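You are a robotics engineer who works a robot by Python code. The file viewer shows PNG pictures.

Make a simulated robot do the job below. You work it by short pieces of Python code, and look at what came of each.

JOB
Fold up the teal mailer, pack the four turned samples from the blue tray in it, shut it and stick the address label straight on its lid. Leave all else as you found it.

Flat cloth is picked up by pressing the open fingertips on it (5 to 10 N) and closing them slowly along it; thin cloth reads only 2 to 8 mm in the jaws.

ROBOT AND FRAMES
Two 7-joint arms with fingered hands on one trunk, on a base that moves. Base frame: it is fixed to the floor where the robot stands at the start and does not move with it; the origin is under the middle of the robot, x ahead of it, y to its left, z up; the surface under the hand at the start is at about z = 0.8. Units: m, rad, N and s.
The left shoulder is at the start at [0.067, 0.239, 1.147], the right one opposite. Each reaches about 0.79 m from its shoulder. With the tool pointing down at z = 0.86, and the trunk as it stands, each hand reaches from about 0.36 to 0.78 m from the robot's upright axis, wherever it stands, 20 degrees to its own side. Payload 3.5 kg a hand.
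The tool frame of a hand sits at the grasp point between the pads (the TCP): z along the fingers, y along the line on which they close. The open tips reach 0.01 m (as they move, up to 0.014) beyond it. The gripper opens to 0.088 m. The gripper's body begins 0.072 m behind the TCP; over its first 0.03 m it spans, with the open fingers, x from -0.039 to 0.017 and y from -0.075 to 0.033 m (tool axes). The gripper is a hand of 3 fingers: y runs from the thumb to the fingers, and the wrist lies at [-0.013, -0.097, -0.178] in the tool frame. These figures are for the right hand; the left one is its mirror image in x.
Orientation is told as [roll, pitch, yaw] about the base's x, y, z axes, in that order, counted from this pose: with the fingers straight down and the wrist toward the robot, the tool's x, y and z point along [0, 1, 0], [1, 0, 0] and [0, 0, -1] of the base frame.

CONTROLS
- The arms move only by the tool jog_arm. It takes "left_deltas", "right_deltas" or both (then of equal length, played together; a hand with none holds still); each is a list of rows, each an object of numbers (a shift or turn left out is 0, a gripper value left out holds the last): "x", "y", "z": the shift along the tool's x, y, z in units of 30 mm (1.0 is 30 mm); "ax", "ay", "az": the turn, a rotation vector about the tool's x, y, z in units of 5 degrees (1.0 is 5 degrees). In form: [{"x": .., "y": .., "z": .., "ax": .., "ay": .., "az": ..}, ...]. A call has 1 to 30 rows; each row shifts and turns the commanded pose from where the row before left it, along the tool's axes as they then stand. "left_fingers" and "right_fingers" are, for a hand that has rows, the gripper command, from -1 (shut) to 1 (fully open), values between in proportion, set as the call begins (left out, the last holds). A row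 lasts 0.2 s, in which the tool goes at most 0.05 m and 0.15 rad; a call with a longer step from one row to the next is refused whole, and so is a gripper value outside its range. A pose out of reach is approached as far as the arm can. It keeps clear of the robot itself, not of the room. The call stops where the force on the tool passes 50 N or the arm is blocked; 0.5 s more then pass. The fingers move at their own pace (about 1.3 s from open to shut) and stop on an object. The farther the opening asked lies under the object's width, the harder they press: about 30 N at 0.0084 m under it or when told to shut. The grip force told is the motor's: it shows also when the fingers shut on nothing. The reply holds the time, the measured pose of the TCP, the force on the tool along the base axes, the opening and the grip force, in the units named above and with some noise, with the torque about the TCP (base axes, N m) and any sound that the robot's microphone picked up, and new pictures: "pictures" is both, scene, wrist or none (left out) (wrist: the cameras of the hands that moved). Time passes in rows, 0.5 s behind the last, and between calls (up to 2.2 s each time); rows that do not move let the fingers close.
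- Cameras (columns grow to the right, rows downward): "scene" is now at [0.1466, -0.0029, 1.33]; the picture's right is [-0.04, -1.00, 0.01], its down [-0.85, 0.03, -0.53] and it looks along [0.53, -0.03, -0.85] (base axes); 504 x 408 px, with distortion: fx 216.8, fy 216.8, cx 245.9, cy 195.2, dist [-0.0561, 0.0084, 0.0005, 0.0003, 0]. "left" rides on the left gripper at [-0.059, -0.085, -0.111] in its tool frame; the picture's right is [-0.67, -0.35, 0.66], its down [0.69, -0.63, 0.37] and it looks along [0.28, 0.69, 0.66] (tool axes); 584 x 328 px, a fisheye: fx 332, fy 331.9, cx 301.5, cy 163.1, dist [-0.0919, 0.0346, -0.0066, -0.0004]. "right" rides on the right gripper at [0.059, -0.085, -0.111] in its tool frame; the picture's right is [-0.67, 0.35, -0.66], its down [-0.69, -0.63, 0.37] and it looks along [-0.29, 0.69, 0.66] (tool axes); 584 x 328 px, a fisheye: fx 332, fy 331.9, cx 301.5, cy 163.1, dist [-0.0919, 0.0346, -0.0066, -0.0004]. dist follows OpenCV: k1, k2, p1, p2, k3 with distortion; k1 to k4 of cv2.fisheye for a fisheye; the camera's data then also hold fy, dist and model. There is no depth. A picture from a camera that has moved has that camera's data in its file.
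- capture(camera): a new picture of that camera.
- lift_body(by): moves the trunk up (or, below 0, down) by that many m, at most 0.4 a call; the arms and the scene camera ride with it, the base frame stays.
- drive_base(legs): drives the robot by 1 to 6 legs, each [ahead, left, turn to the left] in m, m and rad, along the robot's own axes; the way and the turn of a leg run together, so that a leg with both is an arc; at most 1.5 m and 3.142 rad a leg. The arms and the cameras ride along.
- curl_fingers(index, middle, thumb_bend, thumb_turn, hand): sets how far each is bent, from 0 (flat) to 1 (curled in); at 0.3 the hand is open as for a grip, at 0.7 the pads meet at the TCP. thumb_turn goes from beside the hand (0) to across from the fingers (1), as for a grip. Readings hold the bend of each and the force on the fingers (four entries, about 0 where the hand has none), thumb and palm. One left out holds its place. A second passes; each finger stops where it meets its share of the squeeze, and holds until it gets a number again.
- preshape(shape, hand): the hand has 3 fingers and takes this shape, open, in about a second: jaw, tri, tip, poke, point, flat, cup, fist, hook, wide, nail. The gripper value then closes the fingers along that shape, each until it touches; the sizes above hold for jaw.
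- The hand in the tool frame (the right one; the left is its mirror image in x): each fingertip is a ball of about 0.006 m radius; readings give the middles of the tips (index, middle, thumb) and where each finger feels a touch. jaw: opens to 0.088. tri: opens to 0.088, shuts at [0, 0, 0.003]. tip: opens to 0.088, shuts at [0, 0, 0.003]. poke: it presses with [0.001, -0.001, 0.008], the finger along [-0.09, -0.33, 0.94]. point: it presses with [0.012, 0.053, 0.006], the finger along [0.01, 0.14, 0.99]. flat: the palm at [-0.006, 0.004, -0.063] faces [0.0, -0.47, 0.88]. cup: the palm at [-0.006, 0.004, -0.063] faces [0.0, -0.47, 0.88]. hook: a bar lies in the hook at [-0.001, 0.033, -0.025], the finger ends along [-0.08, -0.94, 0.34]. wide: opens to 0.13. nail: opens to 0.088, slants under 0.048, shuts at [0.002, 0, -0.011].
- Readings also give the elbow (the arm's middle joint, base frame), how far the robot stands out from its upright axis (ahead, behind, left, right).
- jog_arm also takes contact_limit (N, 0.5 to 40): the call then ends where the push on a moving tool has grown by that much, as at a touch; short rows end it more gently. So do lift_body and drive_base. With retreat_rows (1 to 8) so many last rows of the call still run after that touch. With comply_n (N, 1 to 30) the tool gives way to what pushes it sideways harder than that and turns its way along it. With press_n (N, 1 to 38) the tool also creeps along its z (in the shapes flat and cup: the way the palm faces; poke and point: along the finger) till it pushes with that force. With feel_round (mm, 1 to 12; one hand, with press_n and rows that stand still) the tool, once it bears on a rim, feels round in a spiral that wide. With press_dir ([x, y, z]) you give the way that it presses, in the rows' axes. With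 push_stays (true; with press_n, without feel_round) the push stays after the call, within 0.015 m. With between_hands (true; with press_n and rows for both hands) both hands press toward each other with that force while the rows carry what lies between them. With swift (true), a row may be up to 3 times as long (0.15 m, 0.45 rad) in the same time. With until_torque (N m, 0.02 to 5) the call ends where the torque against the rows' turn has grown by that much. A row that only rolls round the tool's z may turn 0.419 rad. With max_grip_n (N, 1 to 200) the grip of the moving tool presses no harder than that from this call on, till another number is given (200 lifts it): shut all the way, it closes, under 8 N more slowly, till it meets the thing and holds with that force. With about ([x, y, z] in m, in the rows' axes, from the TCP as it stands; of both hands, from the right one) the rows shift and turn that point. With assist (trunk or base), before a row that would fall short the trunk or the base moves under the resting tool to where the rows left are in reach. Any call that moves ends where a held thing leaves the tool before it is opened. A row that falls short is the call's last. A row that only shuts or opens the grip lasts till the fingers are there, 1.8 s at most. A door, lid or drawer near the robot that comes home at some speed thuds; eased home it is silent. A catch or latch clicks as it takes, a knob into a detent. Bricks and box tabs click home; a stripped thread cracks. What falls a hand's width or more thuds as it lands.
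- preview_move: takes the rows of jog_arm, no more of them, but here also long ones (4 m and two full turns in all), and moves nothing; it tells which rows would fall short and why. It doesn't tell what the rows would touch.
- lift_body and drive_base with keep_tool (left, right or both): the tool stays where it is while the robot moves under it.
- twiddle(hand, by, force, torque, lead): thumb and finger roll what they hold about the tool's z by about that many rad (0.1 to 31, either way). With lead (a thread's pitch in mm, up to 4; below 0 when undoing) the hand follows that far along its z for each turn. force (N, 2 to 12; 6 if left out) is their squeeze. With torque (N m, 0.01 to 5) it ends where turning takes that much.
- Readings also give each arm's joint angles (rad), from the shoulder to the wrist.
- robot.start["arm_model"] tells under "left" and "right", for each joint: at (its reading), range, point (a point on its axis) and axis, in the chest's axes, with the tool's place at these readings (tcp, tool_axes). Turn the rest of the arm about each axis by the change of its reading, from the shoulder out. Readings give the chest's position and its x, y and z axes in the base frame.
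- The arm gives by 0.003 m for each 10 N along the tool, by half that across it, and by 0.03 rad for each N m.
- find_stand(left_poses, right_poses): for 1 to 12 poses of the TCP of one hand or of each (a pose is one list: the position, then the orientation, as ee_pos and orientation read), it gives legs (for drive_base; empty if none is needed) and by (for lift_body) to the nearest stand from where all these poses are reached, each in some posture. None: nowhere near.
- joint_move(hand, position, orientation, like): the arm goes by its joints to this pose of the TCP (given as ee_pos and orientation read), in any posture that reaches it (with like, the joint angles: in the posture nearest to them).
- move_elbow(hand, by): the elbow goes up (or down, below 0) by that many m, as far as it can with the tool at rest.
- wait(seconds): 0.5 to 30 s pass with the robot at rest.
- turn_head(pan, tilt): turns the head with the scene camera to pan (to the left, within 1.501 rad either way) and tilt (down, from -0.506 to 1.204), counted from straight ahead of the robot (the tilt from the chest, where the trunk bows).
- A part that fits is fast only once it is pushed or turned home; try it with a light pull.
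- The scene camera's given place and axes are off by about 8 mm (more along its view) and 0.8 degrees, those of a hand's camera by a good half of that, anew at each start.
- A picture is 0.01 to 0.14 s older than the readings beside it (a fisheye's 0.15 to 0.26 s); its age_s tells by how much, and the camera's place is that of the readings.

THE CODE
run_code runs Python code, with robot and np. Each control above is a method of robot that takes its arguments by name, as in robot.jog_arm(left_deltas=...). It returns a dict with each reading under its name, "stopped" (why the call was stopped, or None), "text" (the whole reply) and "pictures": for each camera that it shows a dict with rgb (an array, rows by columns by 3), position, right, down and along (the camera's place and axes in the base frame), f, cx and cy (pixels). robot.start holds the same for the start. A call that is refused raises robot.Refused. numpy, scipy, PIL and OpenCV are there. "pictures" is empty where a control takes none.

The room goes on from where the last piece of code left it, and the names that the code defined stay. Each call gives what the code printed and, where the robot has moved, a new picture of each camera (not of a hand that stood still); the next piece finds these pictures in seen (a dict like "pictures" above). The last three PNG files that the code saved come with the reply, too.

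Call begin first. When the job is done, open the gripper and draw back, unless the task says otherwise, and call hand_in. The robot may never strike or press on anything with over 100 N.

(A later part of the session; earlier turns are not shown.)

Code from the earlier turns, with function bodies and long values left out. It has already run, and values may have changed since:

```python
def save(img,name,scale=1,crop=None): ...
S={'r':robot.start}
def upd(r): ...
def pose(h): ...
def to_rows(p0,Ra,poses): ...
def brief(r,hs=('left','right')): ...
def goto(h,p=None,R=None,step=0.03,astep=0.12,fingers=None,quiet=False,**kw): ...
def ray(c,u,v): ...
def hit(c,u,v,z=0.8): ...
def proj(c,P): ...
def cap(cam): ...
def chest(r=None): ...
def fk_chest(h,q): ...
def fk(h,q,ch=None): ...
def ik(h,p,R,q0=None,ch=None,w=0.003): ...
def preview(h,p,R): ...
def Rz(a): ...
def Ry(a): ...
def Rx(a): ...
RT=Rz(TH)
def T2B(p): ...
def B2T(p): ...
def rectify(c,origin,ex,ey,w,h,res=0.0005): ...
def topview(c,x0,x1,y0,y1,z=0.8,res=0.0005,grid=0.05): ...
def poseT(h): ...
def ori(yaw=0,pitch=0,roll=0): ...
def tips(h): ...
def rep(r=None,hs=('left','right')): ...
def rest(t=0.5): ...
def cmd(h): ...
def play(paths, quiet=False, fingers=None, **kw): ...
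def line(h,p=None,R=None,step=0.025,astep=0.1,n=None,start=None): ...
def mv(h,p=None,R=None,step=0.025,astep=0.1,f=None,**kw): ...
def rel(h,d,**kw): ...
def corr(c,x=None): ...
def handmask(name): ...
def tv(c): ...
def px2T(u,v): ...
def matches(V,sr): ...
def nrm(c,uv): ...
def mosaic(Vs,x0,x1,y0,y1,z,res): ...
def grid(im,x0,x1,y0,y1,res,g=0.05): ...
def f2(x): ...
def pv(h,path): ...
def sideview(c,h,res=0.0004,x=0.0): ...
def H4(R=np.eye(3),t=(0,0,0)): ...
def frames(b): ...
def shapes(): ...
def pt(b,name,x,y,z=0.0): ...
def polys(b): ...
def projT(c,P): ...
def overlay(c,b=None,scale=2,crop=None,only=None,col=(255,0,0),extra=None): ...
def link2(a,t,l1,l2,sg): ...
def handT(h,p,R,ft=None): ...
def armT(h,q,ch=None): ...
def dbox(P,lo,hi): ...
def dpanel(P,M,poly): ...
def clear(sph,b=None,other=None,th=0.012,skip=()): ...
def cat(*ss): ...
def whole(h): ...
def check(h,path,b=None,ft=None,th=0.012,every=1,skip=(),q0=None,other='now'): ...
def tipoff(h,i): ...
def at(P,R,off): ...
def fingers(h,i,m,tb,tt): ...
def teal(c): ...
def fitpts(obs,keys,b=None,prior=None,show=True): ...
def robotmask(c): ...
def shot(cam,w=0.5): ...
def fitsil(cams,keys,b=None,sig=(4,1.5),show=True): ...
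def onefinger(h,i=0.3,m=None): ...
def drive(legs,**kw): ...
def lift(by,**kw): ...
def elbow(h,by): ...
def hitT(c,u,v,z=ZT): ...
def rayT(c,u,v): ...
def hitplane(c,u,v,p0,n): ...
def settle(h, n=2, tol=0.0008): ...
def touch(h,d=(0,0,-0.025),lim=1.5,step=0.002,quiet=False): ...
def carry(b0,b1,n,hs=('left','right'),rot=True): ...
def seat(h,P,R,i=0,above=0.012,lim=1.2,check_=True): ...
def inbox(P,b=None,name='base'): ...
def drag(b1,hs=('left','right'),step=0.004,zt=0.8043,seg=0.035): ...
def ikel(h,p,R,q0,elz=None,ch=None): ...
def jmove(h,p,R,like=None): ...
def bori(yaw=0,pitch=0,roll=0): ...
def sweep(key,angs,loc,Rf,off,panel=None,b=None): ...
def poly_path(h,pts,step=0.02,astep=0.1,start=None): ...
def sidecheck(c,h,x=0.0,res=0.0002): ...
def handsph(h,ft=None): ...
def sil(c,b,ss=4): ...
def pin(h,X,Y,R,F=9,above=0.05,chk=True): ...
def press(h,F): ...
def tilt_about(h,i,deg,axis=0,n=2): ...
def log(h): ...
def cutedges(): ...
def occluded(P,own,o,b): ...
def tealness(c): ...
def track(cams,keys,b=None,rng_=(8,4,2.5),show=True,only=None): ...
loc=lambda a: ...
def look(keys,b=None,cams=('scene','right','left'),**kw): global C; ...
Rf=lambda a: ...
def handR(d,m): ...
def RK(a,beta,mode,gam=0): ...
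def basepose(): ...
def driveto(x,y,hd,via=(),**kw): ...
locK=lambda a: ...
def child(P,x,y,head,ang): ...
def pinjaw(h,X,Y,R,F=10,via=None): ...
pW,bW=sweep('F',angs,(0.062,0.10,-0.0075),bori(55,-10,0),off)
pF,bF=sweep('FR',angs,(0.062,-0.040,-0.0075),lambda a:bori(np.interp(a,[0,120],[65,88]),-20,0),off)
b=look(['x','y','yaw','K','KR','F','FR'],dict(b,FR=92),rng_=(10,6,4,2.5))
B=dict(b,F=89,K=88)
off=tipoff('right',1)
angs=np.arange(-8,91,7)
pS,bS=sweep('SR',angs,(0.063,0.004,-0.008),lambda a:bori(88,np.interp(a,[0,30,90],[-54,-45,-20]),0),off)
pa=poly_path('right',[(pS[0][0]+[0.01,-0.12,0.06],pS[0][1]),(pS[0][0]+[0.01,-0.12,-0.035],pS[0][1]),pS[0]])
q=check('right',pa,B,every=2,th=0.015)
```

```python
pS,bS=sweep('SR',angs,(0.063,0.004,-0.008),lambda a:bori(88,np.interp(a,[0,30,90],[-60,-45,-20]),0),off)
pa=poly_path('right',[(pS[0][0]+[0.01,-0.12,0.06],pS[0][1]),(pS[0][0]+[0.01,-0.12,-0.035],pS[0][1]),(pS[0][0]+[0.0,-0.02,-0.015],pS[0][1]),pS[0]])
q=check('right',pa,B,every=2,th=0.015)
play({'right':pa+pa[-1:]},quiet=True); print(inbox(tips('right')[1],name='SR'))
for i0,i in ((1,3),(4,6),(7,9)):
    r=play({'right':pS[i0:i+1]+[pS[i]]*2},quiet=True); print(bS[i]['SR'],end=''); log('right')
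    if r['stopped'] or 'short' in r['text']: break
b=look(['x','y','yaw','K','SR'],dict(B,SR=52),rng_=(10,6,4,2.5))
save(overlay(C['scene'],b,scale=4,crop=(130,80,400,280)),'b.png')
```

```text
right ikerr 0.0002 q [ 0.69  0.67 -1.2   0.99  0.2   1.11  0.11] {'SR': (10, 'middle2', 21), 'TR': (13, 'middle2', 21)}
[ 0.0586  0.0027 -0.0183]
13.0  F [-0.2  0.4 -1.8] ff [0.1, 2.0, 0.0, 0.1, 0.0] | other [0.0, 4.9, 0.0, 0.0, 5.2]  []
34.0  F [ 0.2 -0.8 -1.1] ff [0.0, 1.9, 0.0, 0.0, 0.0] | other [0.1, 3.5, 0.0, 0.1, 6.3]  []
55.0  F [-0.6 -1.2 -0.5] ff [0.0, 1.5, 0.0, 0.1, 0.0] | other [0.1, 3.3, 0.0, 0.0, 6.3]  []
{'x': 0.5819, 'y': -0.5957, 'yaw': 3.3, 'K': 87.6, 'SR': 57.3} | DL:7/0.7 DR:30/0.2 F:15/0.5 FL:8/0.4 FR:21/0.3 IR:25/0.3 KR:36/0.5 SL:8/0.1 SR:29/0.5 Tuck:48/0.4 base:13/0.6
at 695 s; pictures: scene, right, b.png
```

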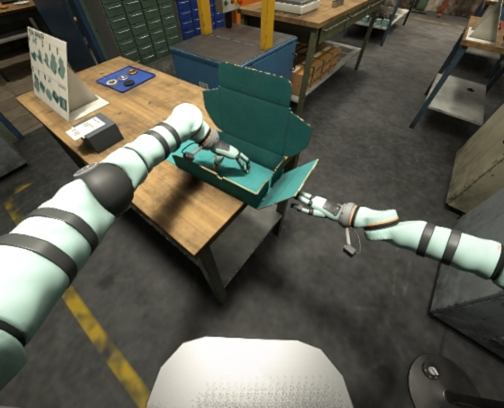

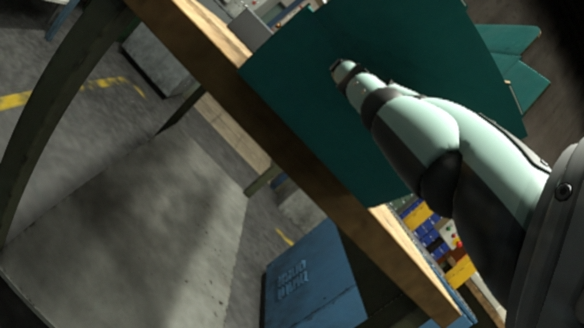

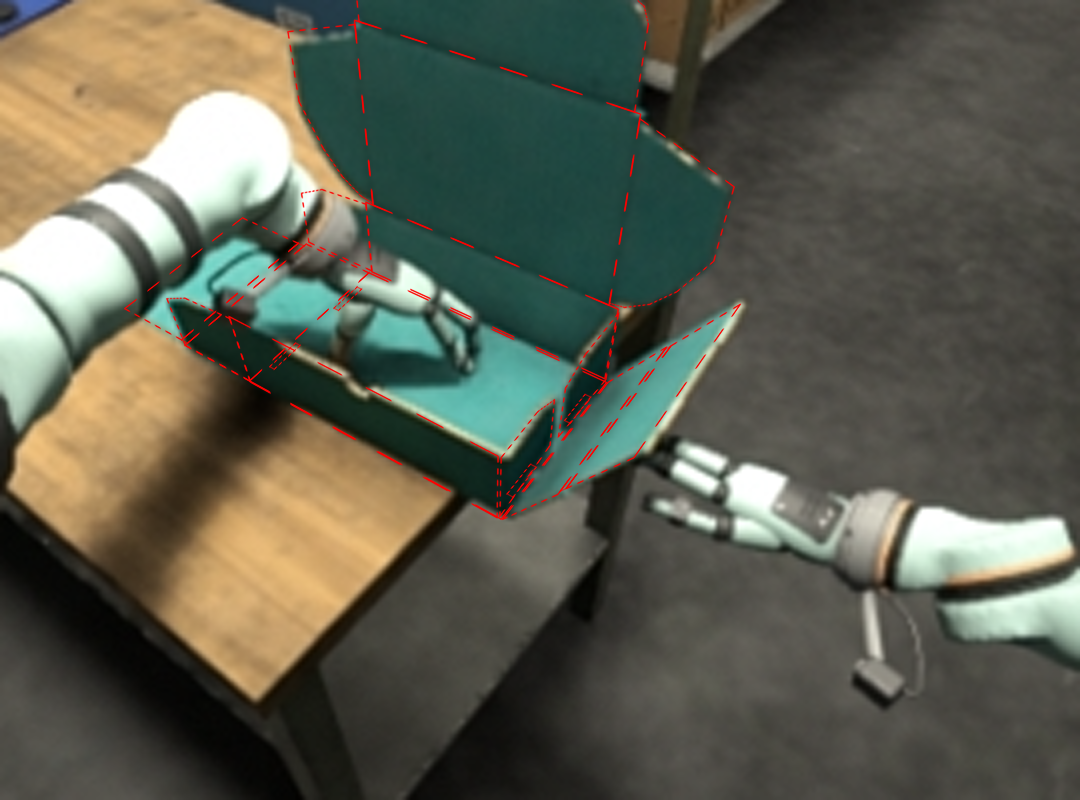

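```python
B=dict(B,x=b['x'],y=b['y'],yaw=b['yaw'])
angs=np.array([62,68,74,80,85,89,92])
pS,bS=sweep('SR',angs,(0.063,0.004,-0.008),lambda a:bori(88,np.interp(a,[0,30,90],[-60,-45,-20]),0),off)
for i in range(len(pS)):
    r=play({'right':[pS[i]]*3},quiet=True); print(bS[i]['SR'],end=''); log('right')
    if r['stopped'] or 'short' in r['text'] or r['right_finger forces'][1]>4: break
b=look(['x','y','yaw','K','SR'],dict(B,SR=90),rng_=(10,6,4,2.5))
save(overlay(C['scene'],b,scale=4,crop=(130,60,400,260)),'b.png'); save(overlay(C['left'],b),'a.png')
```

```text
62.0  F [ 0.3 -0.5 -0.7] ff [0.0, 1.4, 0.0, 0.1, 0.0] | other [0.0, 4.4, 0.0, 0.0, 5.5]  []
68.0  F [ 0.2 -1.8  0. ] ff [0.0, 1.7, 0.0, 0.0, 0.0] | other [0.1, 3.5, 0.0, 0.0, 7.0]  []
74.0  F [ 0.3 -1.1 -0.1] ff [0.0, 1.6, 0.0, 0.1, 0.0] | other [0.1, 3.8, 0.0, 0.0, 6.7]  []
80.0  F [ 0.7 -2.2 -0.2] ff [0.0, 1.2, 0.1, 0.0, 0.0] | other [0.0, 2.7, 0.1, 0.1, 7.5]  []
85.0  F [-0.4 -1.5 -0.2] ff [0.1, 1.5, 0.0, 0.0, 0.0] | other [0.1, 4.8, 0.1, 0.0, 5.4]  []
89.0  F [ 0.5 -3.8  0.3] ff [0.1, 3.7, 0.1, 0.0, 0.0] | other [0.0, 3.3, 0.0, 0.1, 6.8]  []
92.0  F [ 0.8 -5.5 -0.6] ff [0.0, 5.1, 0.1, 0.0, 0.0] | other [0.0, 3.7, 0.0, 0.0, 5.5]  []
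{'x': 0.5833, 'y': -0.5929, 'yaw': 4.2, 'K': 87.6, 'SR': 87.7} | DL:5/0.7 DR:25/0.2 F:14/0.9 FL:8/0.4 FR:6/0.5 IR:23/0.2 KR:19/0.2 SL:8/0.1 SR:23/0.4 Tuck:55/0.3 base:8/0.5
at 706 s; pictures: scene, right, b.png, a.png
```

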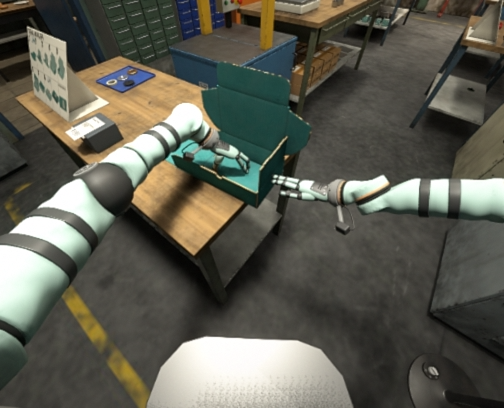

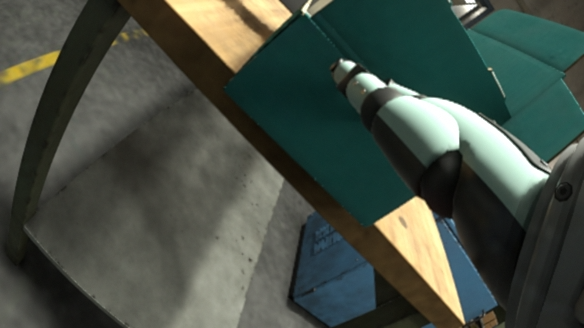

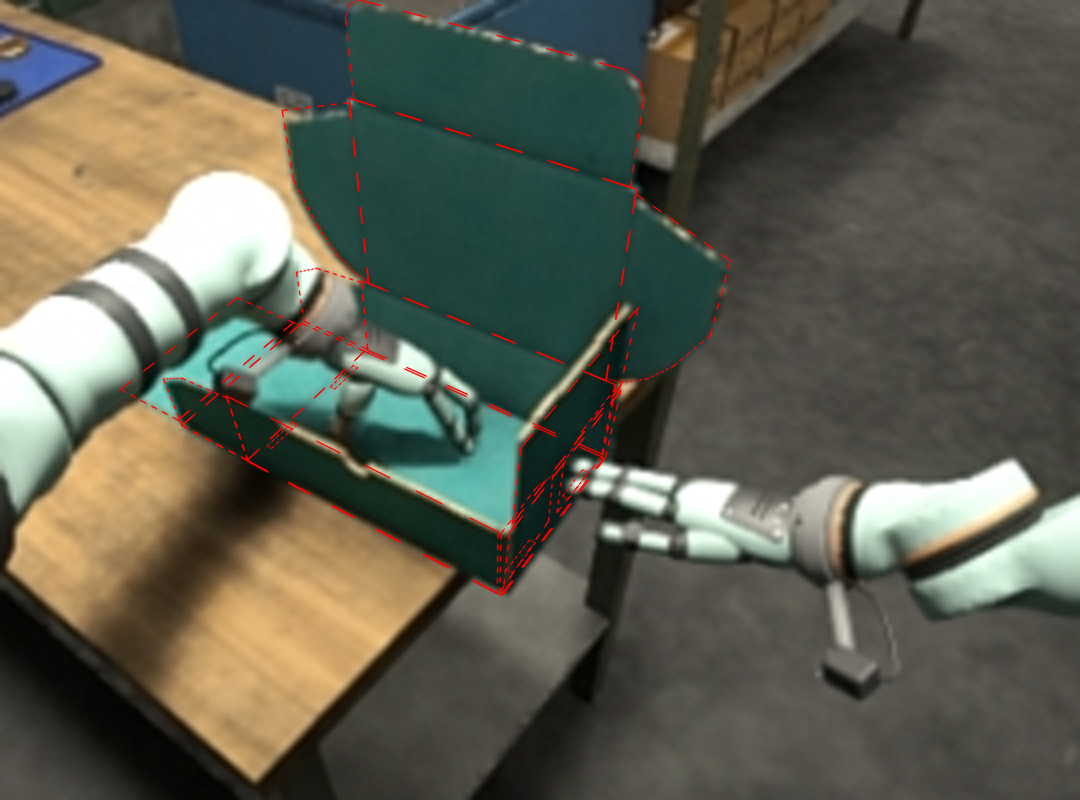

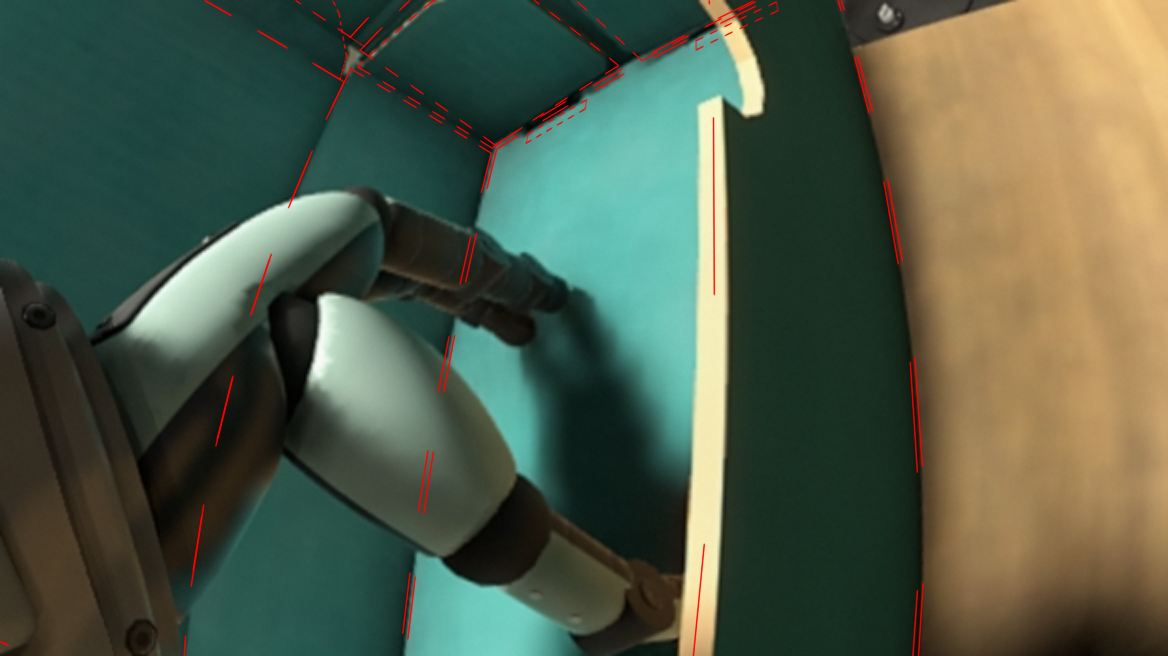

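```python
B=dict(B,x=b['x'],y=b['y'],yaw=b['yaw'],SR=89)
def rollpath(side,phis,r_,Rf,off,b,w=0.004,n=-0.008):
    path=[];bs=[]
    for ph in phis:
        bb=dict(b,**{'T'+side:ph/2,'I'+side:ph/2}); path.append(at(pt(bb,'I'+side,r_,w,n),Rf(ph),off)); bs.append(bb)
    return path,bs
back,_=sweep('SR',[85,75,65,55],(0.063,0.004,-0.008),bori(88,-22,0),off)
play({'right':back},quiet=True); log('right')
b=look(['SR'],dict(B,SR=62),rng_=(14,8,4,2.5))
up,bu=sweep('SR',np.arange(b['SR']-8,86,6),(0.052,0.004,-0.008),bori(88,-22,0),off,panel='IR')
phis=np.arange(0,111,10)
pI,bI=rollpath('R',phis,0.052,lambda ph:bori(88,np.interp(ph,[0,60,110],[-22,-10,12]),0),off,B)
pa=poly_path('right',[(up[0][0]+[0,-0.015,-0.02],up[0][1]),up[0]])
q=check('right',pa,b,th=0.015); q=check('right',up+pI,bu+bI,th=0.015,q0=q)
play({'right':pa+up[1:]+pI[:1]*3},quiet=True); log('right')
for i0,i in ((1,3),(4,6)):
    r=play({'right':pI[i0:i+1]+[pI[i]]*2},quiet=True); print(phis[i],end=''); log('right')
    if r['stopped'] or 'short' in r['text']: break
b=look(['x','y','yaw','TR','IR'],bI[6],rng_=(10,6,4,2.5))
save(overlay(C['scene'],b,scale=5,crop=(170,100,380,240)),'b.png')
```

```text
F [-0.6 -0.7  0.3] ff [0.0, 0.0, 0.1, 0.0, 0.0] | other [0.1, 3.9, 0.0, 0.1, 6.5]  []
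{'SR': 65.5} | DL:6/0.7 DR:28/0.3 F:12/0.7 FL:8/0.5 FR:27/0.5 IR:19/0.4 KR:37/0.5 SL:8/0.0 SR:13/0.3 Tuck:63/0.4 base:13/0.4
right ikerr 0.0 q [ 1.41  1.39 -1.71  1.99  0.26  0.07  1.1 ] {}
right ikerr 0.0001 q [ 2.25  0.5  -2.55  1.51 -0.07  0.39  2.15] {'IR': (-1, 'middle2', 0)}
  F [0.2 0.4 0.2] ff [0.1, 0.4, 0.1, 0.0, 0.0] | other [0.0, 3.1, 0.1, 0.1, 6.0]  []
30  F [-0.  -2.   0.2] ff [0.1, 1.5, 0.0, 0.0, 0.0] | other [0.0, 2.8, 0.1, 0.0, 7.2]  []
60  F [ 0.9 -2.   0.2] ff [0.1, 2.0, 0.1, 0.0, 0.0] | other [0.1, 3.8, 0.1, 0.0, 6.0]  []
{'x': 0.5825, 'y': -0.5935, 'yaw': 4.0, 'TR': 60.8, 'IR': -5.4} | DL:22/0.4 DR:16/0.3 F:15/0.8 FL:8/0.4 FR:7/0.5 IR:27/0.3 KR:20/0.4 SL:8/0.1 SR:23/0.4 Tuck:54/0.5 base:9/0.4
at 718 s; pictures: scene, right, b.png
```

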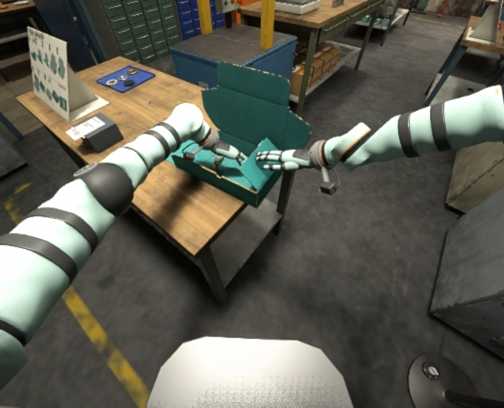

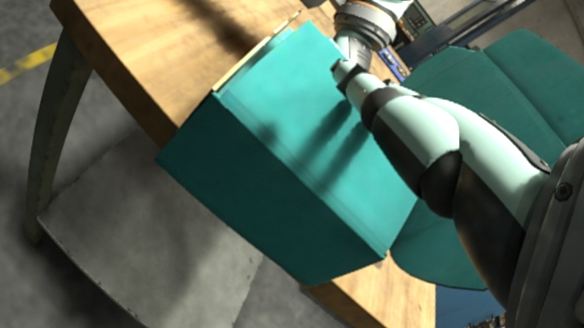

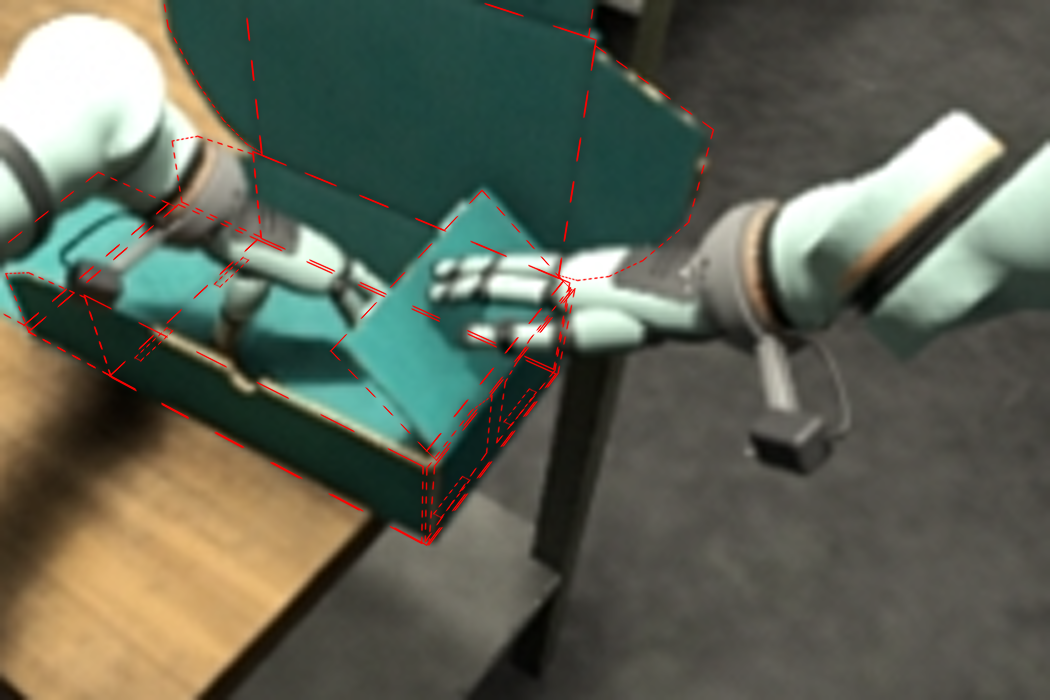

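```python
def rollpath(side,phis,r_,Rf,off,b,w=0.004,n=-0.008):
    path=[];bs=[]
    for ph in phis:
        T=min(ph*0.85,90); bb=dict(b,**{'T'+side:T,'I'+side:ph-T}); path.append(at(pt(bb,'I'+side,r_(ph) if callable(r_) else r_,w,n),Rf(ph),off)); bs.append(bb)
    return path,bs
phis=np.arange(70,121,10)
pI,bI=rollpath('R',phis,0.052,lambda ph:bori(88,np.interp(ph,[0,60,120],[-22,-10,18]),0),off,B)
check('right',pI,bI,th=0.015); print(pv('right',pI),S['r']['right_joint angles'])
for i in range(len(pI)):
    r=play({'right':line('right',*pI[i])+[pI[i]]*2},quiet=True); print(phis[i],end=''); log('right')
    if r['stopped'] or 'short' in r['text'] or r['right_finger forces'][1]>5: break
b=look(['x','y','yaw','SR','IR'],bI[i],rng_=(10,6,4,2.5))
save(overlay(C['scene'],b,scale=5,crop=(170,100,380,240)),'b.png'); save(overlay(C['left'],b),'a.png')
```

```text
right ikerr 0.0001 q [ 2.23  0.45 -2.55  1.42 -0.26  0.52  2.3 ] {'IR': (1, 'middle2', 0)}
every row is in reach [1.997, 0.927, -2.18, 1.778, 0.569, -0.012, 1.316]
70  F [0.5 0.4 2.2] ff [0.0, 1.6, 0.0, 0.0, 0.0] | other [0.0, 5.1, 0.0, 0.0, 4.9]  []
80  F [ 0.7 -0.6  2.1] ff [0.0, 1.8, 0.0, 0.1, 0.1] | other [0.1, 1.9, 0.0, 0.0, 8.0]  []
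90  F [-0.2  0.3  1.4] ff [0.0, 1.6, 0.0, 0.0, 0.0] | other [0.0, 4.1, 0.0, 0.0, 6.2]  []
100  F [ 0.5 -0.6  1.6] ff [0.0, 1.7, 0.1, 0.0, 0.0] | other [0.0, 3.9, 0.0, 0.0, 6.0]  []
110  F [0.4 0.9 0.7] ff [0.1, 1.7, 0.0, 0.1, 0.1] | other [0.1, 2.1, 0.1, 0.0, 8.3]  []
120  F [-0.3  1.   1.7] ff [0.0, 1.6, 0.1, 0.1, 0.0] | other [0.0, 2.3, 0.1, 0.1, 7.6]  []
{'x': 0.5816, 'y': -0.5937, 'yaw': 4.3, 'SR': 88.0, 'IR': 28.1} | DL:22/0.1 DR:8/0.3 F:16/0.5 FL:8/0.8 FR:1/0.8 IR:20/0.3 KL:6/0.5 SL:8/0.5 SR:22/0.5 Tuck:27/0.4 base:6/0.5
at 727 s; pictures: scene, right, b.png, a.png
```

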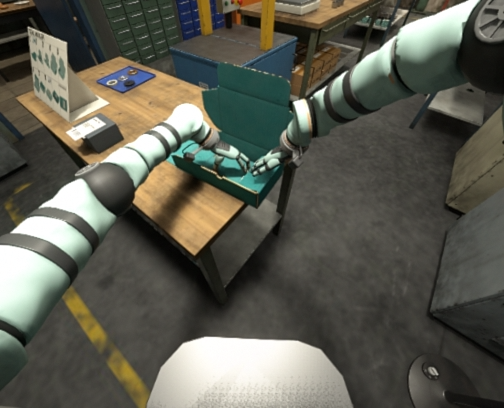

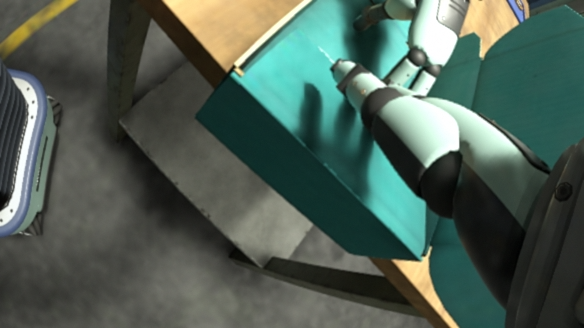

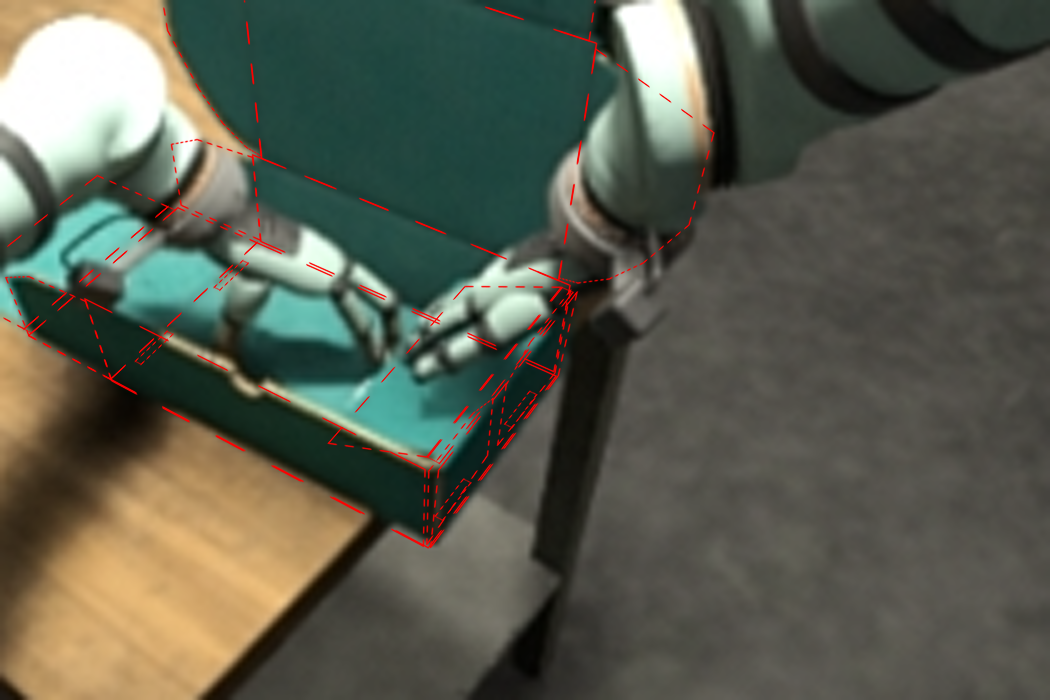

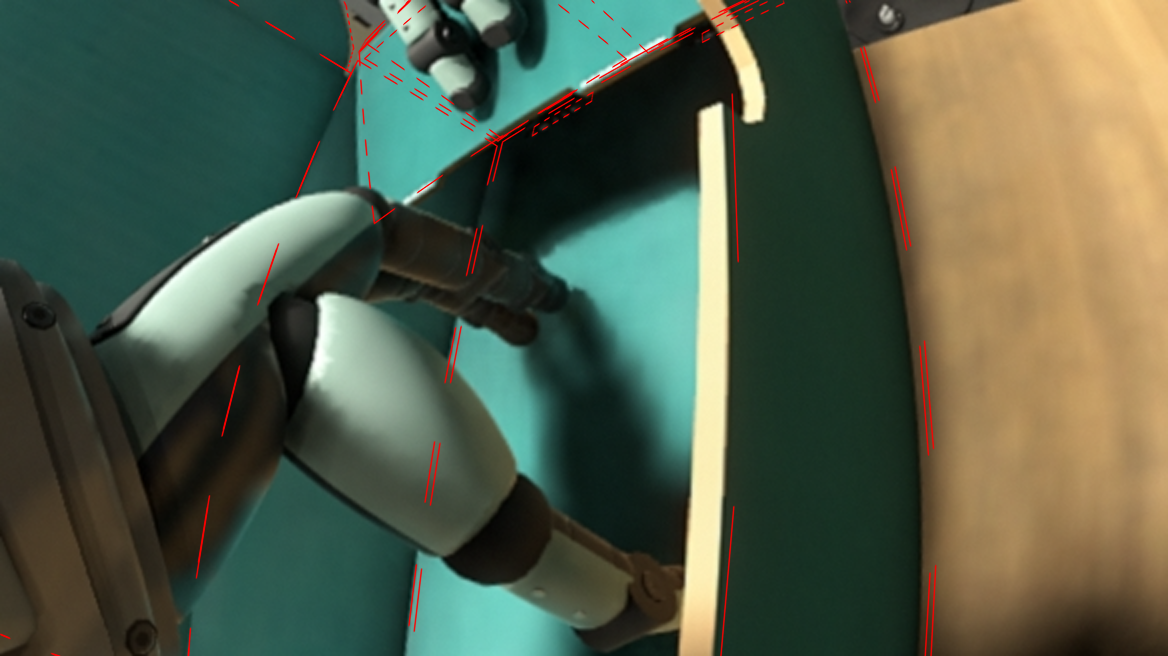

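```python
B=dict(b)
play({'right':pI[-2::-1]},quiet=True); rel('right',[0,-0.02,0.05],quiet=True); rel('right',[-0.03,-0.1,0.03],quiet=True)
b=look(['x','y','yaw','SR','TR'],dict(B,SR=70,TR=75,IR=10),rng_=(20,12,8,4,2.5))
save(overlay(C['scene'],b,scale=5,crop=(170,100,380,240)),'b.png'); save(overlay(C['right'],b),'a.png')
```

```text
{'x': 0.5834, 'y': -0.5919, 'yaw': 4.3, 'SR': 67.7, 'TR': 70.4} | DL:19/0.2 DR:28/0.3 F:13/0.9 FL:8/0.5 FR:11/0.3 IL:3/0.1 IR:33/0.2 KR:17/0.7 SL:8/0.0 SR:18/0.2 Tuck:59/0.3 base:11/0.4
at 735 s; pictures: scene, right, b.png, a.png
```

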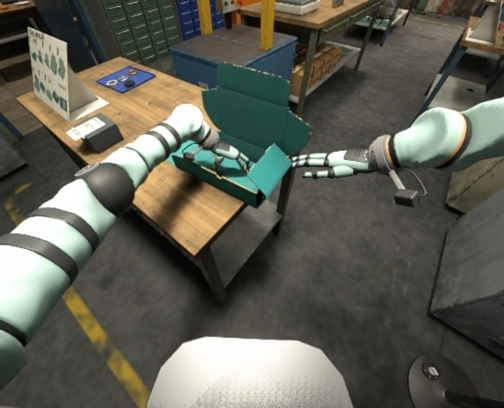

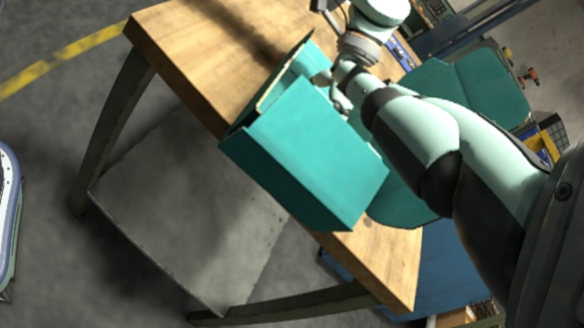

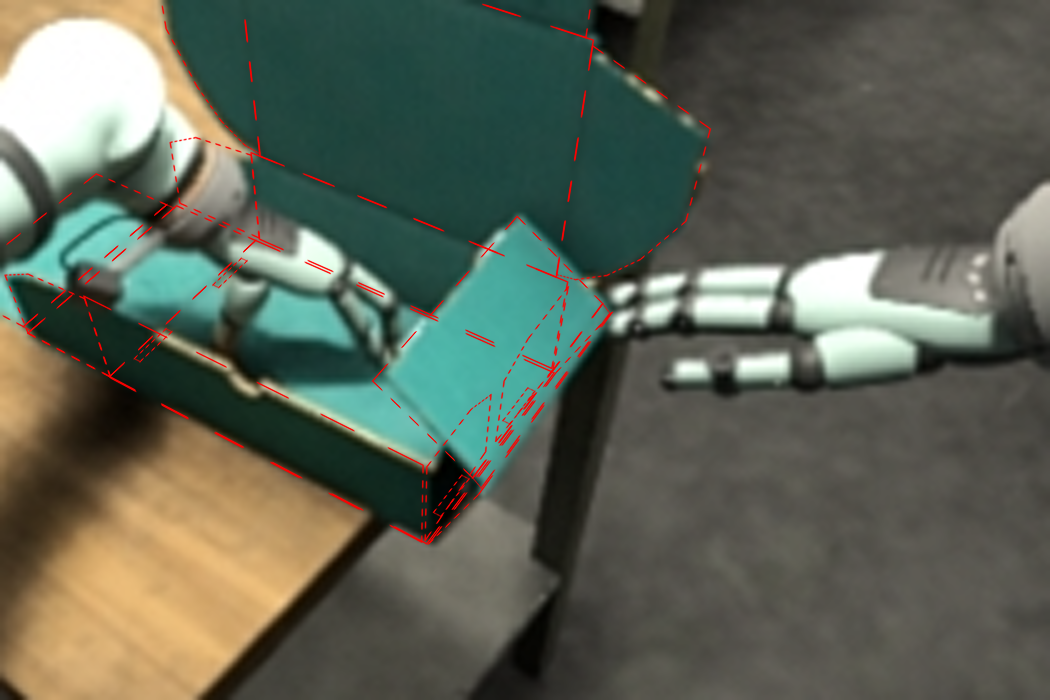

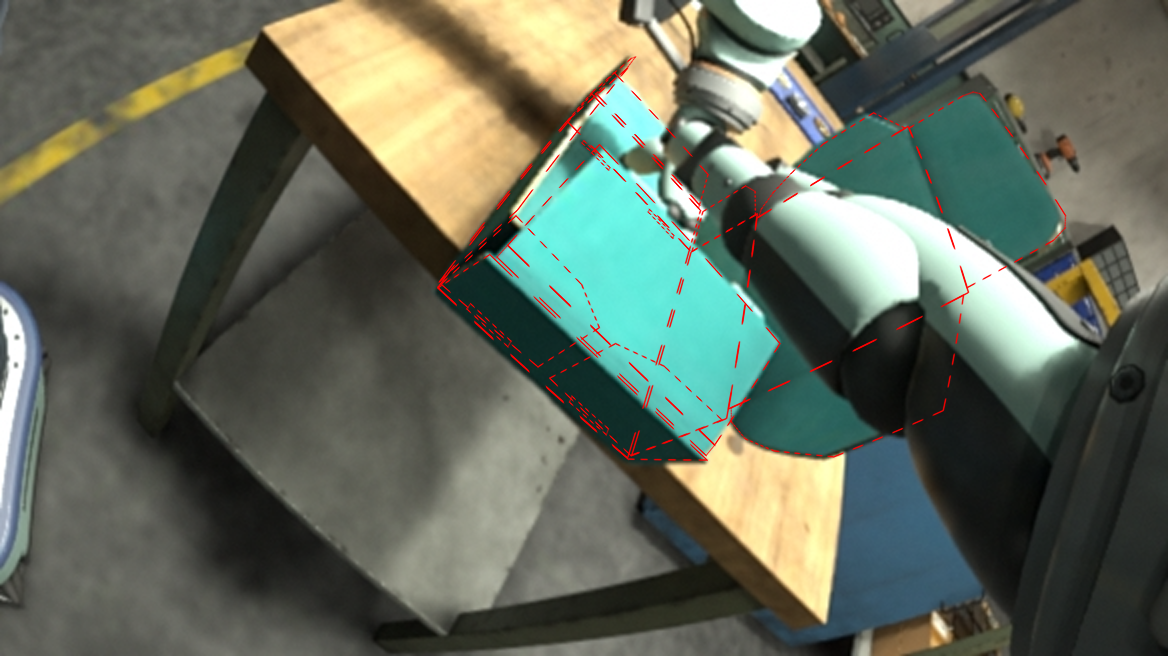

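```python
B=dict(b)
mv('right',[0.56,-0.9,1.0],bori(80,-10,0))
tgt=(np.array([0.56,-0.9,1.0]),bori(80,-10,0))
q,e,el=ikel('right',np.array([0.58,-0.70,0.86]),bori(90,0,0),np.array([1.2,1.0,-1.0,1.9,1.4,-1.3,0.5]),1.05); print(q,e,el)
q,e=ik('right',T2B(tgt[0]),RT@tgt[1],q); print(q,e)
jmove('right',*tgt,like=q)
upd(robot.preshape(shape='jaw',hand='right')); rest(0.5)
JF={}
for f_ in (1.0,0.6,0.3,0.1,-0.1,-0.3,-0.5,-0.7,-0.85,-1.0):
    r=play({'right':[cmd('right')]*4},fingers={'right':f_},quiet=True,max_grip_n=12); JF[f_]=np.array(r['right_fingertips']); print(f_,r['right_opening'],r['right_fingertips'])
    if f_ in (0.1,-0.7): JF[f_,'c']=sidecheck(shot('right'),'right')
def jawtips(f_,h='right'):
    ks=sorted(k for k in JF if not isinstance(k,tuple)); A=np.array([JF[k] for k in ks]).reshape(len(ks),-1)
    o=np.array([np.interp(f_,ks,A[:,i]) for i in range(9)]).reshape(3,3); return o*([-1,1,1] if h=='left' else 1)
mv('right',f=0.1,quiet=True); rest(0.8); print(S['r']['right_fingertips'])
```

```text
t=738.6 stop=None
 right: p=[ 0.5591 -0.8838  0.9839] ypr=[87.6 -8.   0.3] F=[ 0.5  0.5 -0.7] ff=[0.1, 0.0, 0.0, 0.0, 0.0, 0.0] open=0.0808 g=0.0
  !left_touch: [-, [0.0077, 0.0528, 0.009], [-0.0045, -0.0516, 0.0058]]
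  !right hand out of reach, approached as far as the arm can: row 2 (row 2: joint 3, 7 at its end (1 is at the shoulder); short by 0.02 m and 0.07 rad)
[ 1.3148  0.6874 -1.1058  1.4547  1.6246 -1.0636  0.2326] 8.331107560292554e-09 [ 0.5816 -1.0821  1.05  ]
[ 1.1902  1.5737 -0.9033  2.2963  1.7373 -0.8413  0.4788] 8.646833324514577e-05
t=742.1 stop=None
 right: p=[ 0.5608 -0.8999  0.9996] ypr=[84.2 -9.9  0.1] F=[ 0.4 -0.   0.2] ff=[0.0, 0.1, 0.0, 0.0, 0.0, 0.1] open=0.0808 g=0.1
  !left_touch: [-, [0.0082, 0.0521, 0.0096], [-0.0043, -0.0519, 0.0064]]
[1.187, 1.593, -0.901, 2.307, 1.749, -0.829, 0.466]
1.0 0.082 [[0.0057, 0.0491, 0.0032], [-0.0096, 0.0491, 0.0032], [0.0003, -0.0494, 0.0015]]
0.6 0.0706 [[0.0055, 0.0408, 0.0033], [-0.0097, 0.0425, 0.0031], [0.0002, -0.0419, 0.0023]]
0.3 0.0575 [[0.0052, 0.0343, 0.0034], [-0.0091, 0.0349, 0.0031], [-0.0001, -0.0353, 0.0034]]
0.1 0.049 [[0.005, 0.0304, 0.0029], [-0.0092, 0.0298, 0.0021], [0.0002, -0.0312, 0.0028]]
-0.1 0.039 [[0.0049, 0.026, 0.0032], [-0.0099, 0.0263, 0.0043], [0.0003, -0.0256, 0.0038]]
-0.3 0.0313 [[0.005, 0.0209, 0.0023], [-0.0091, 0.0225, 0.0037], [-0.0004, -0.0223, 0.0017]]
-0.5 0.0209 [[0.0048, 0.0175, 0.0031], [-0.0091, 0.0169, 0.0026], [0.0, -0.0175, 0.0036]]
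-0.7 0.0147 [[0.0048, 0.0122, 0.0036], [-0.0083, 0.0137, 0.003], [0.0002, -0.0122, 0.0018]]
-0.85 0.0061 [[0.0053, 0.0086, 0.0028], [-0.0086, 0.0084, 0.003], [0.0003, -0.0096, 0.0029]]
-1.0 0.0 [[0.0063, 0.0034, 0.0023], [-0.0089, 0.0013, 0.0031], [-0.0015, -0.0006, 0.0005]]
[[0.0059, 0.0306, 0.004], [-0.0088, 0.0292, 0.0043], [-0.0008, -0.0309, 0.0034]]
at 763 s; pictures: scene, right
```

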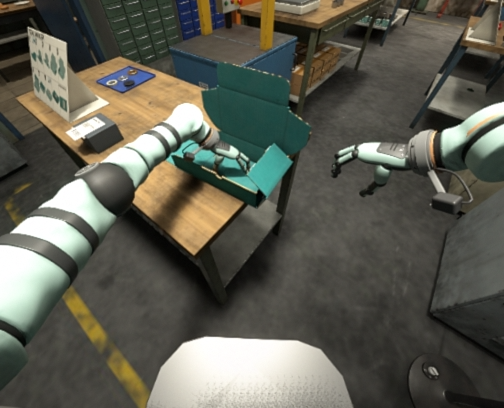

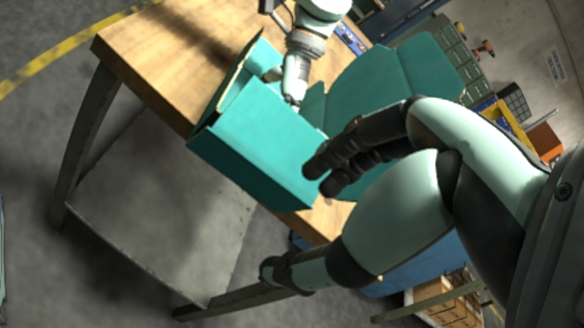

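```python
def pinchpose(side,h,SA,s,pitch,f_,b=None,w=0.0):
    bb=dict(b or B,**{'S'+side:SA}); R=bori(90 if side=='R' else -90,pitch,0)
    return at(pt(bb,'S'+side,s,w,-0.0078),R,jawtips(f_,h)[2])
def phi_of(side,P,R,h,f_,SA,b=None):
    T=P+R@jawtips(f_,h)[:2].mean(0); best=None
    for ph in range(60,181):
        TT=min(ph*0.85,90); bb=dict(b or B,**{'S'+side:SA,'T'+side:TT,'I'+side:ph-TT}); l=inbox(T,bb,'I'+side)
        if l[2]<=-0.0075: best=(ph,round(l[0],3)); break
    return best
seq=[(60,0.062,-55),(68,0.062,-52),(78,0.062,-42),(88,0.062,-30),(88,0.058,-20),(88,0.053,-10),(88,0.046,-3),(88,0.038,0),(88,0.034,0)]
PQ=[pinchpose('R','right',SA,s,pi,0.1) for SA,s,pi in seq]
print([phi_of('R',*P,'right',0.1,sq[0]) for P,sq in zip(PQ,seq)])
pa=poly_path('right',[(PQ[0][0]+[0,-0.03,0.03],PQ[0][1]),PQ[0]])
q=check('right',pa,B,every=2,th=0.015); q=check('right',PQ,dict(B,SR=88,TR=90,IR=90),th=0.015,q0=q); print(pv('right',pa+PQ))
```

```text
[(85, np.float64(0.041)), (78, np.float64(0.04)), (78, np.float64(0.04)), (81, np.float64(0.04)), (98, np.float64(0.041)), (116, np.float64(0.045)), (130, np.float64(0.051)), (139, np.float64(0.057)), (141, np.float64(0.06))]
right ikerr 0.0002 q [ 1.07  0.96 -1.33  1.59  0.81  0.53  0.13] {'SR': (8, 'thumb2', 11), 'TR': (15, 'thumb2', 10), 'IR': (3, 'middle2', 11)}
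right ikerr 0.0001 q [ 2.09  0.4  -2.54  1.33  0.68  0.34  1.42] {'SR': (0, 'thumb2', 3), 'FR': (8, 'thumb2', 6), 'KR': (6, 'thumb2', 6), 'TR': (4, 'thumb2', 7), 'IR': (10, 'thumb2', 3)}
every row is in reach
at 765 s; pictures: scene
```

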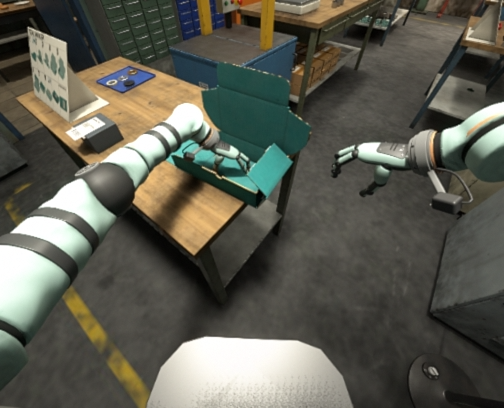

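```python
play({'right':pa+pa[-1:]},quiet=True); log('right')
for i in range(1,8):
    r=play({'right':line('right',*PQ[i],step=0.005,astep=0.05)+[PQ[i]]*2},quiet=True); print(seq[i],end=''); log('right')
    if r['stopped'] or 'short' in r['text'] or max(r['right_finger forces'])>9: break
print(S['r']['right_joint angles'],inbox(tips('right')))
b=look(['x','y','yaw','SR','IR'],dict(B,SR=88,TR=90,IR=48),rng_=(10,6,4,2.5))
save(overlay(C['scene'],b,scale=5,crop=(170,100,380,240)),'b.png')
```

```text
F [-0.4  0.1  0.4] ff [0.0, 0.0, 0.1, 0.1, 0.1] | other [0.1, 3.2, 0.1, 0.0, 7.0]  []
(68, 0.062, -52)  F [ 0.5  0.2 -0.9] ff [0.1, 0.0, 0.1, 0.1, 0.4] | other [0.0, 4.0, 0.1, 0.0, 5.7]  []
(78, 0.062, -42)  F [ 0.3 -0.5  0.4] ff [0.0, 0.0, 0.0, 0.1, 0.4] | other [0.0, 3.0, 0.0, 0.1, 6.7]  []
(88, 0.062, -30)  F [-0.6 -1.1 -1.2] ff [0.0, 0.1, 0.0, 0.1, 0.8] | other [0.0, 3.2, 0.0, 0.0, 6.7]  []
(88, 0.058, -20)  F [-0.1 -1.6  1. ] ff [0.2, 0.4, 0.0, 0.0, 0.7] | other [0.0, 3.2, 0.0, 0.0, 7.3]  []
(88, 0.053, -10)  F [-1.6 -0.6  1.7] ff [0.1, 1.1, 0.0, 0.0, 0.2] | other [0.0, 2.8, 0.1, 0.1, 7.5]  []
(88, 0.046, -3)  F [-0.5 -1.   0.5] ff [1.0, 0.8, 0.0, 0.0, 3.4] | other [0.0, 1.6, 0.0, 0.0, 8.6]  []
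(88, 0.038, 0)  F [-0.1 -0.6  2.8] ff [0.5, 1.0, 0.0, 0.0, 1.9] | other [0.0, 3.8, 0.0, 0.0, 6.0]  []
[1.44, 0.698, -1.333, 1.374, 1.731, -0.859, 0.127] [[-0.0059 -0.0701  0.0403]
 [ 0.0072 -0.0682  0.0392]
 [-0.0007 -0.1292  0.0399]]
{'x': 0.5849, 'y': -0.595, 'yaw': 4.5, 'SR': 91.8, 'IR': 54.0} | DL:17/0.2 DR:2/0.6 F:12/0.2 FL:9/0.2 FR:14/0.5 IR:7/0.4 KR:7/1.3 SL:13/0.0 SR:14/1.0 Tuck:29/0.6 base:4/0.2
at 782 s; pictures: scene, right, b.png
```

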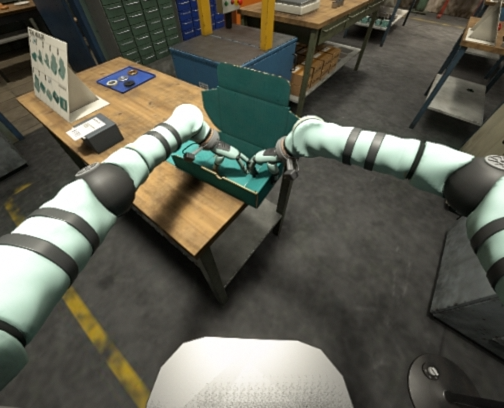

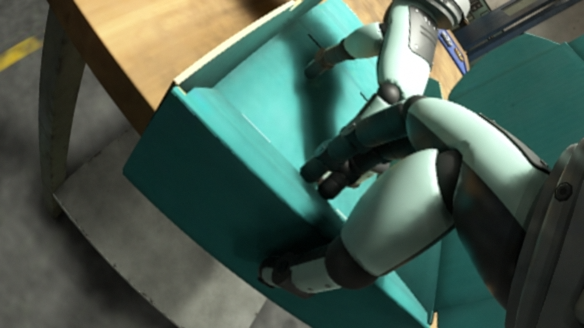

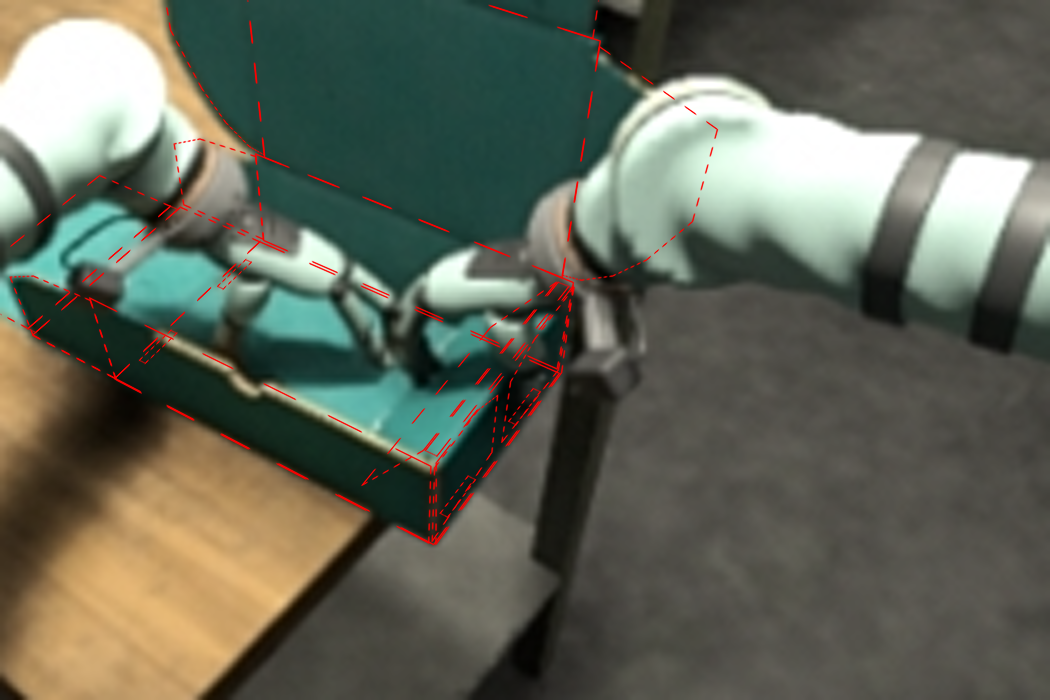

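```python
def sounds(r): return [l for l in r['text'].split('\n') if not (':' in l and l.split(':')[0] in r and l.split(':')[0].startswith(('left','right','time','chest','head','trunk','robot','stands'))) and 'joints allow' not in l]
for f_,s in ((-0.05,0.036),(-0.2,0.034),(-0.35,0.032),(-0.5,0.031),(-0.62,0.030),(-0.72,0.030),(-0.8,0.030)):
    P=pinchpose('R','right',88,s,0,f_)
    r=play({'right':[P]*4},fingers={'right':f_},quiet=True,max_grip_n=12); print(f_,r['right_opening'],r['right_gripper_force'],sounds(r),end=''); log('right')
    if r['stopped'] or 'short' in r['text'] or 'click' in r['text']: break
print(inbox(tips('right')))
C={k:shot(k) for k in ('left',)}
save(C['left']['rgb'],'a.png',2)
```

```text
-0.05 0.0359 1.1 []  F [-0.7 -0.9  0.5] ff [1.2, 0.6, 0.0, 0.1, 2.4] | other [0.0, 3.9, 0.1, 0.1, 6.5]  []
-0.2 0.0336 1.1 []  F [0.  0.1 3.4] ff [0.9, 1.0, 0.0, 0.0, 1.5] | other [0.0, 3.0, 0.1, 0.1, 7.1]  []
-0.35 0.0262 2.7 []  F [ 1.  -1.7  2.9] ff [1.6, 0.6, 0.1, 0.0, 4.1] | other [0.0, 2.9, 0.0, 0.0, 6.9]  []
-0.5 0.0213 2.1 []  F [-0.6 -1.1  0.3] ff [1.3, 0.7, 0.0, 0.0, 2.9] | other [0.1, 3.0, 0.0, 0.0, 7.2]  []
-0.62 0.0208 12.1 []  F [-0.4  2.3  4.1] ff [7.8, 4.4, 0.0, 0.0, 8.6] | other [0.1, 2.3, 0.0, 0.1, 7.7]  []
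-0.72 0.0203 11.8 []  F [-1.4  6.7  5.7] ff [9.3, 5.8, 0.0, 0.0, 7.4] | other [0.1, 1.4, 0.0, 0.0, 8.5]  []
-0.8 0.0204 12.3 []  F [-0.2  7.3  3.3] ff [9.6, 6.0, 0.0, 0.1, 6.9] | other [0.0, 3.5, 0.1, 0.0, 7.6]  []
[[-0.0048 -0.1002  0.032 ]
 [ 0.0094 -0.0997  0.0324]
 [-0.     -0.1286  0.0335]]
at 793 s; pictures: scene, right, a.png
```

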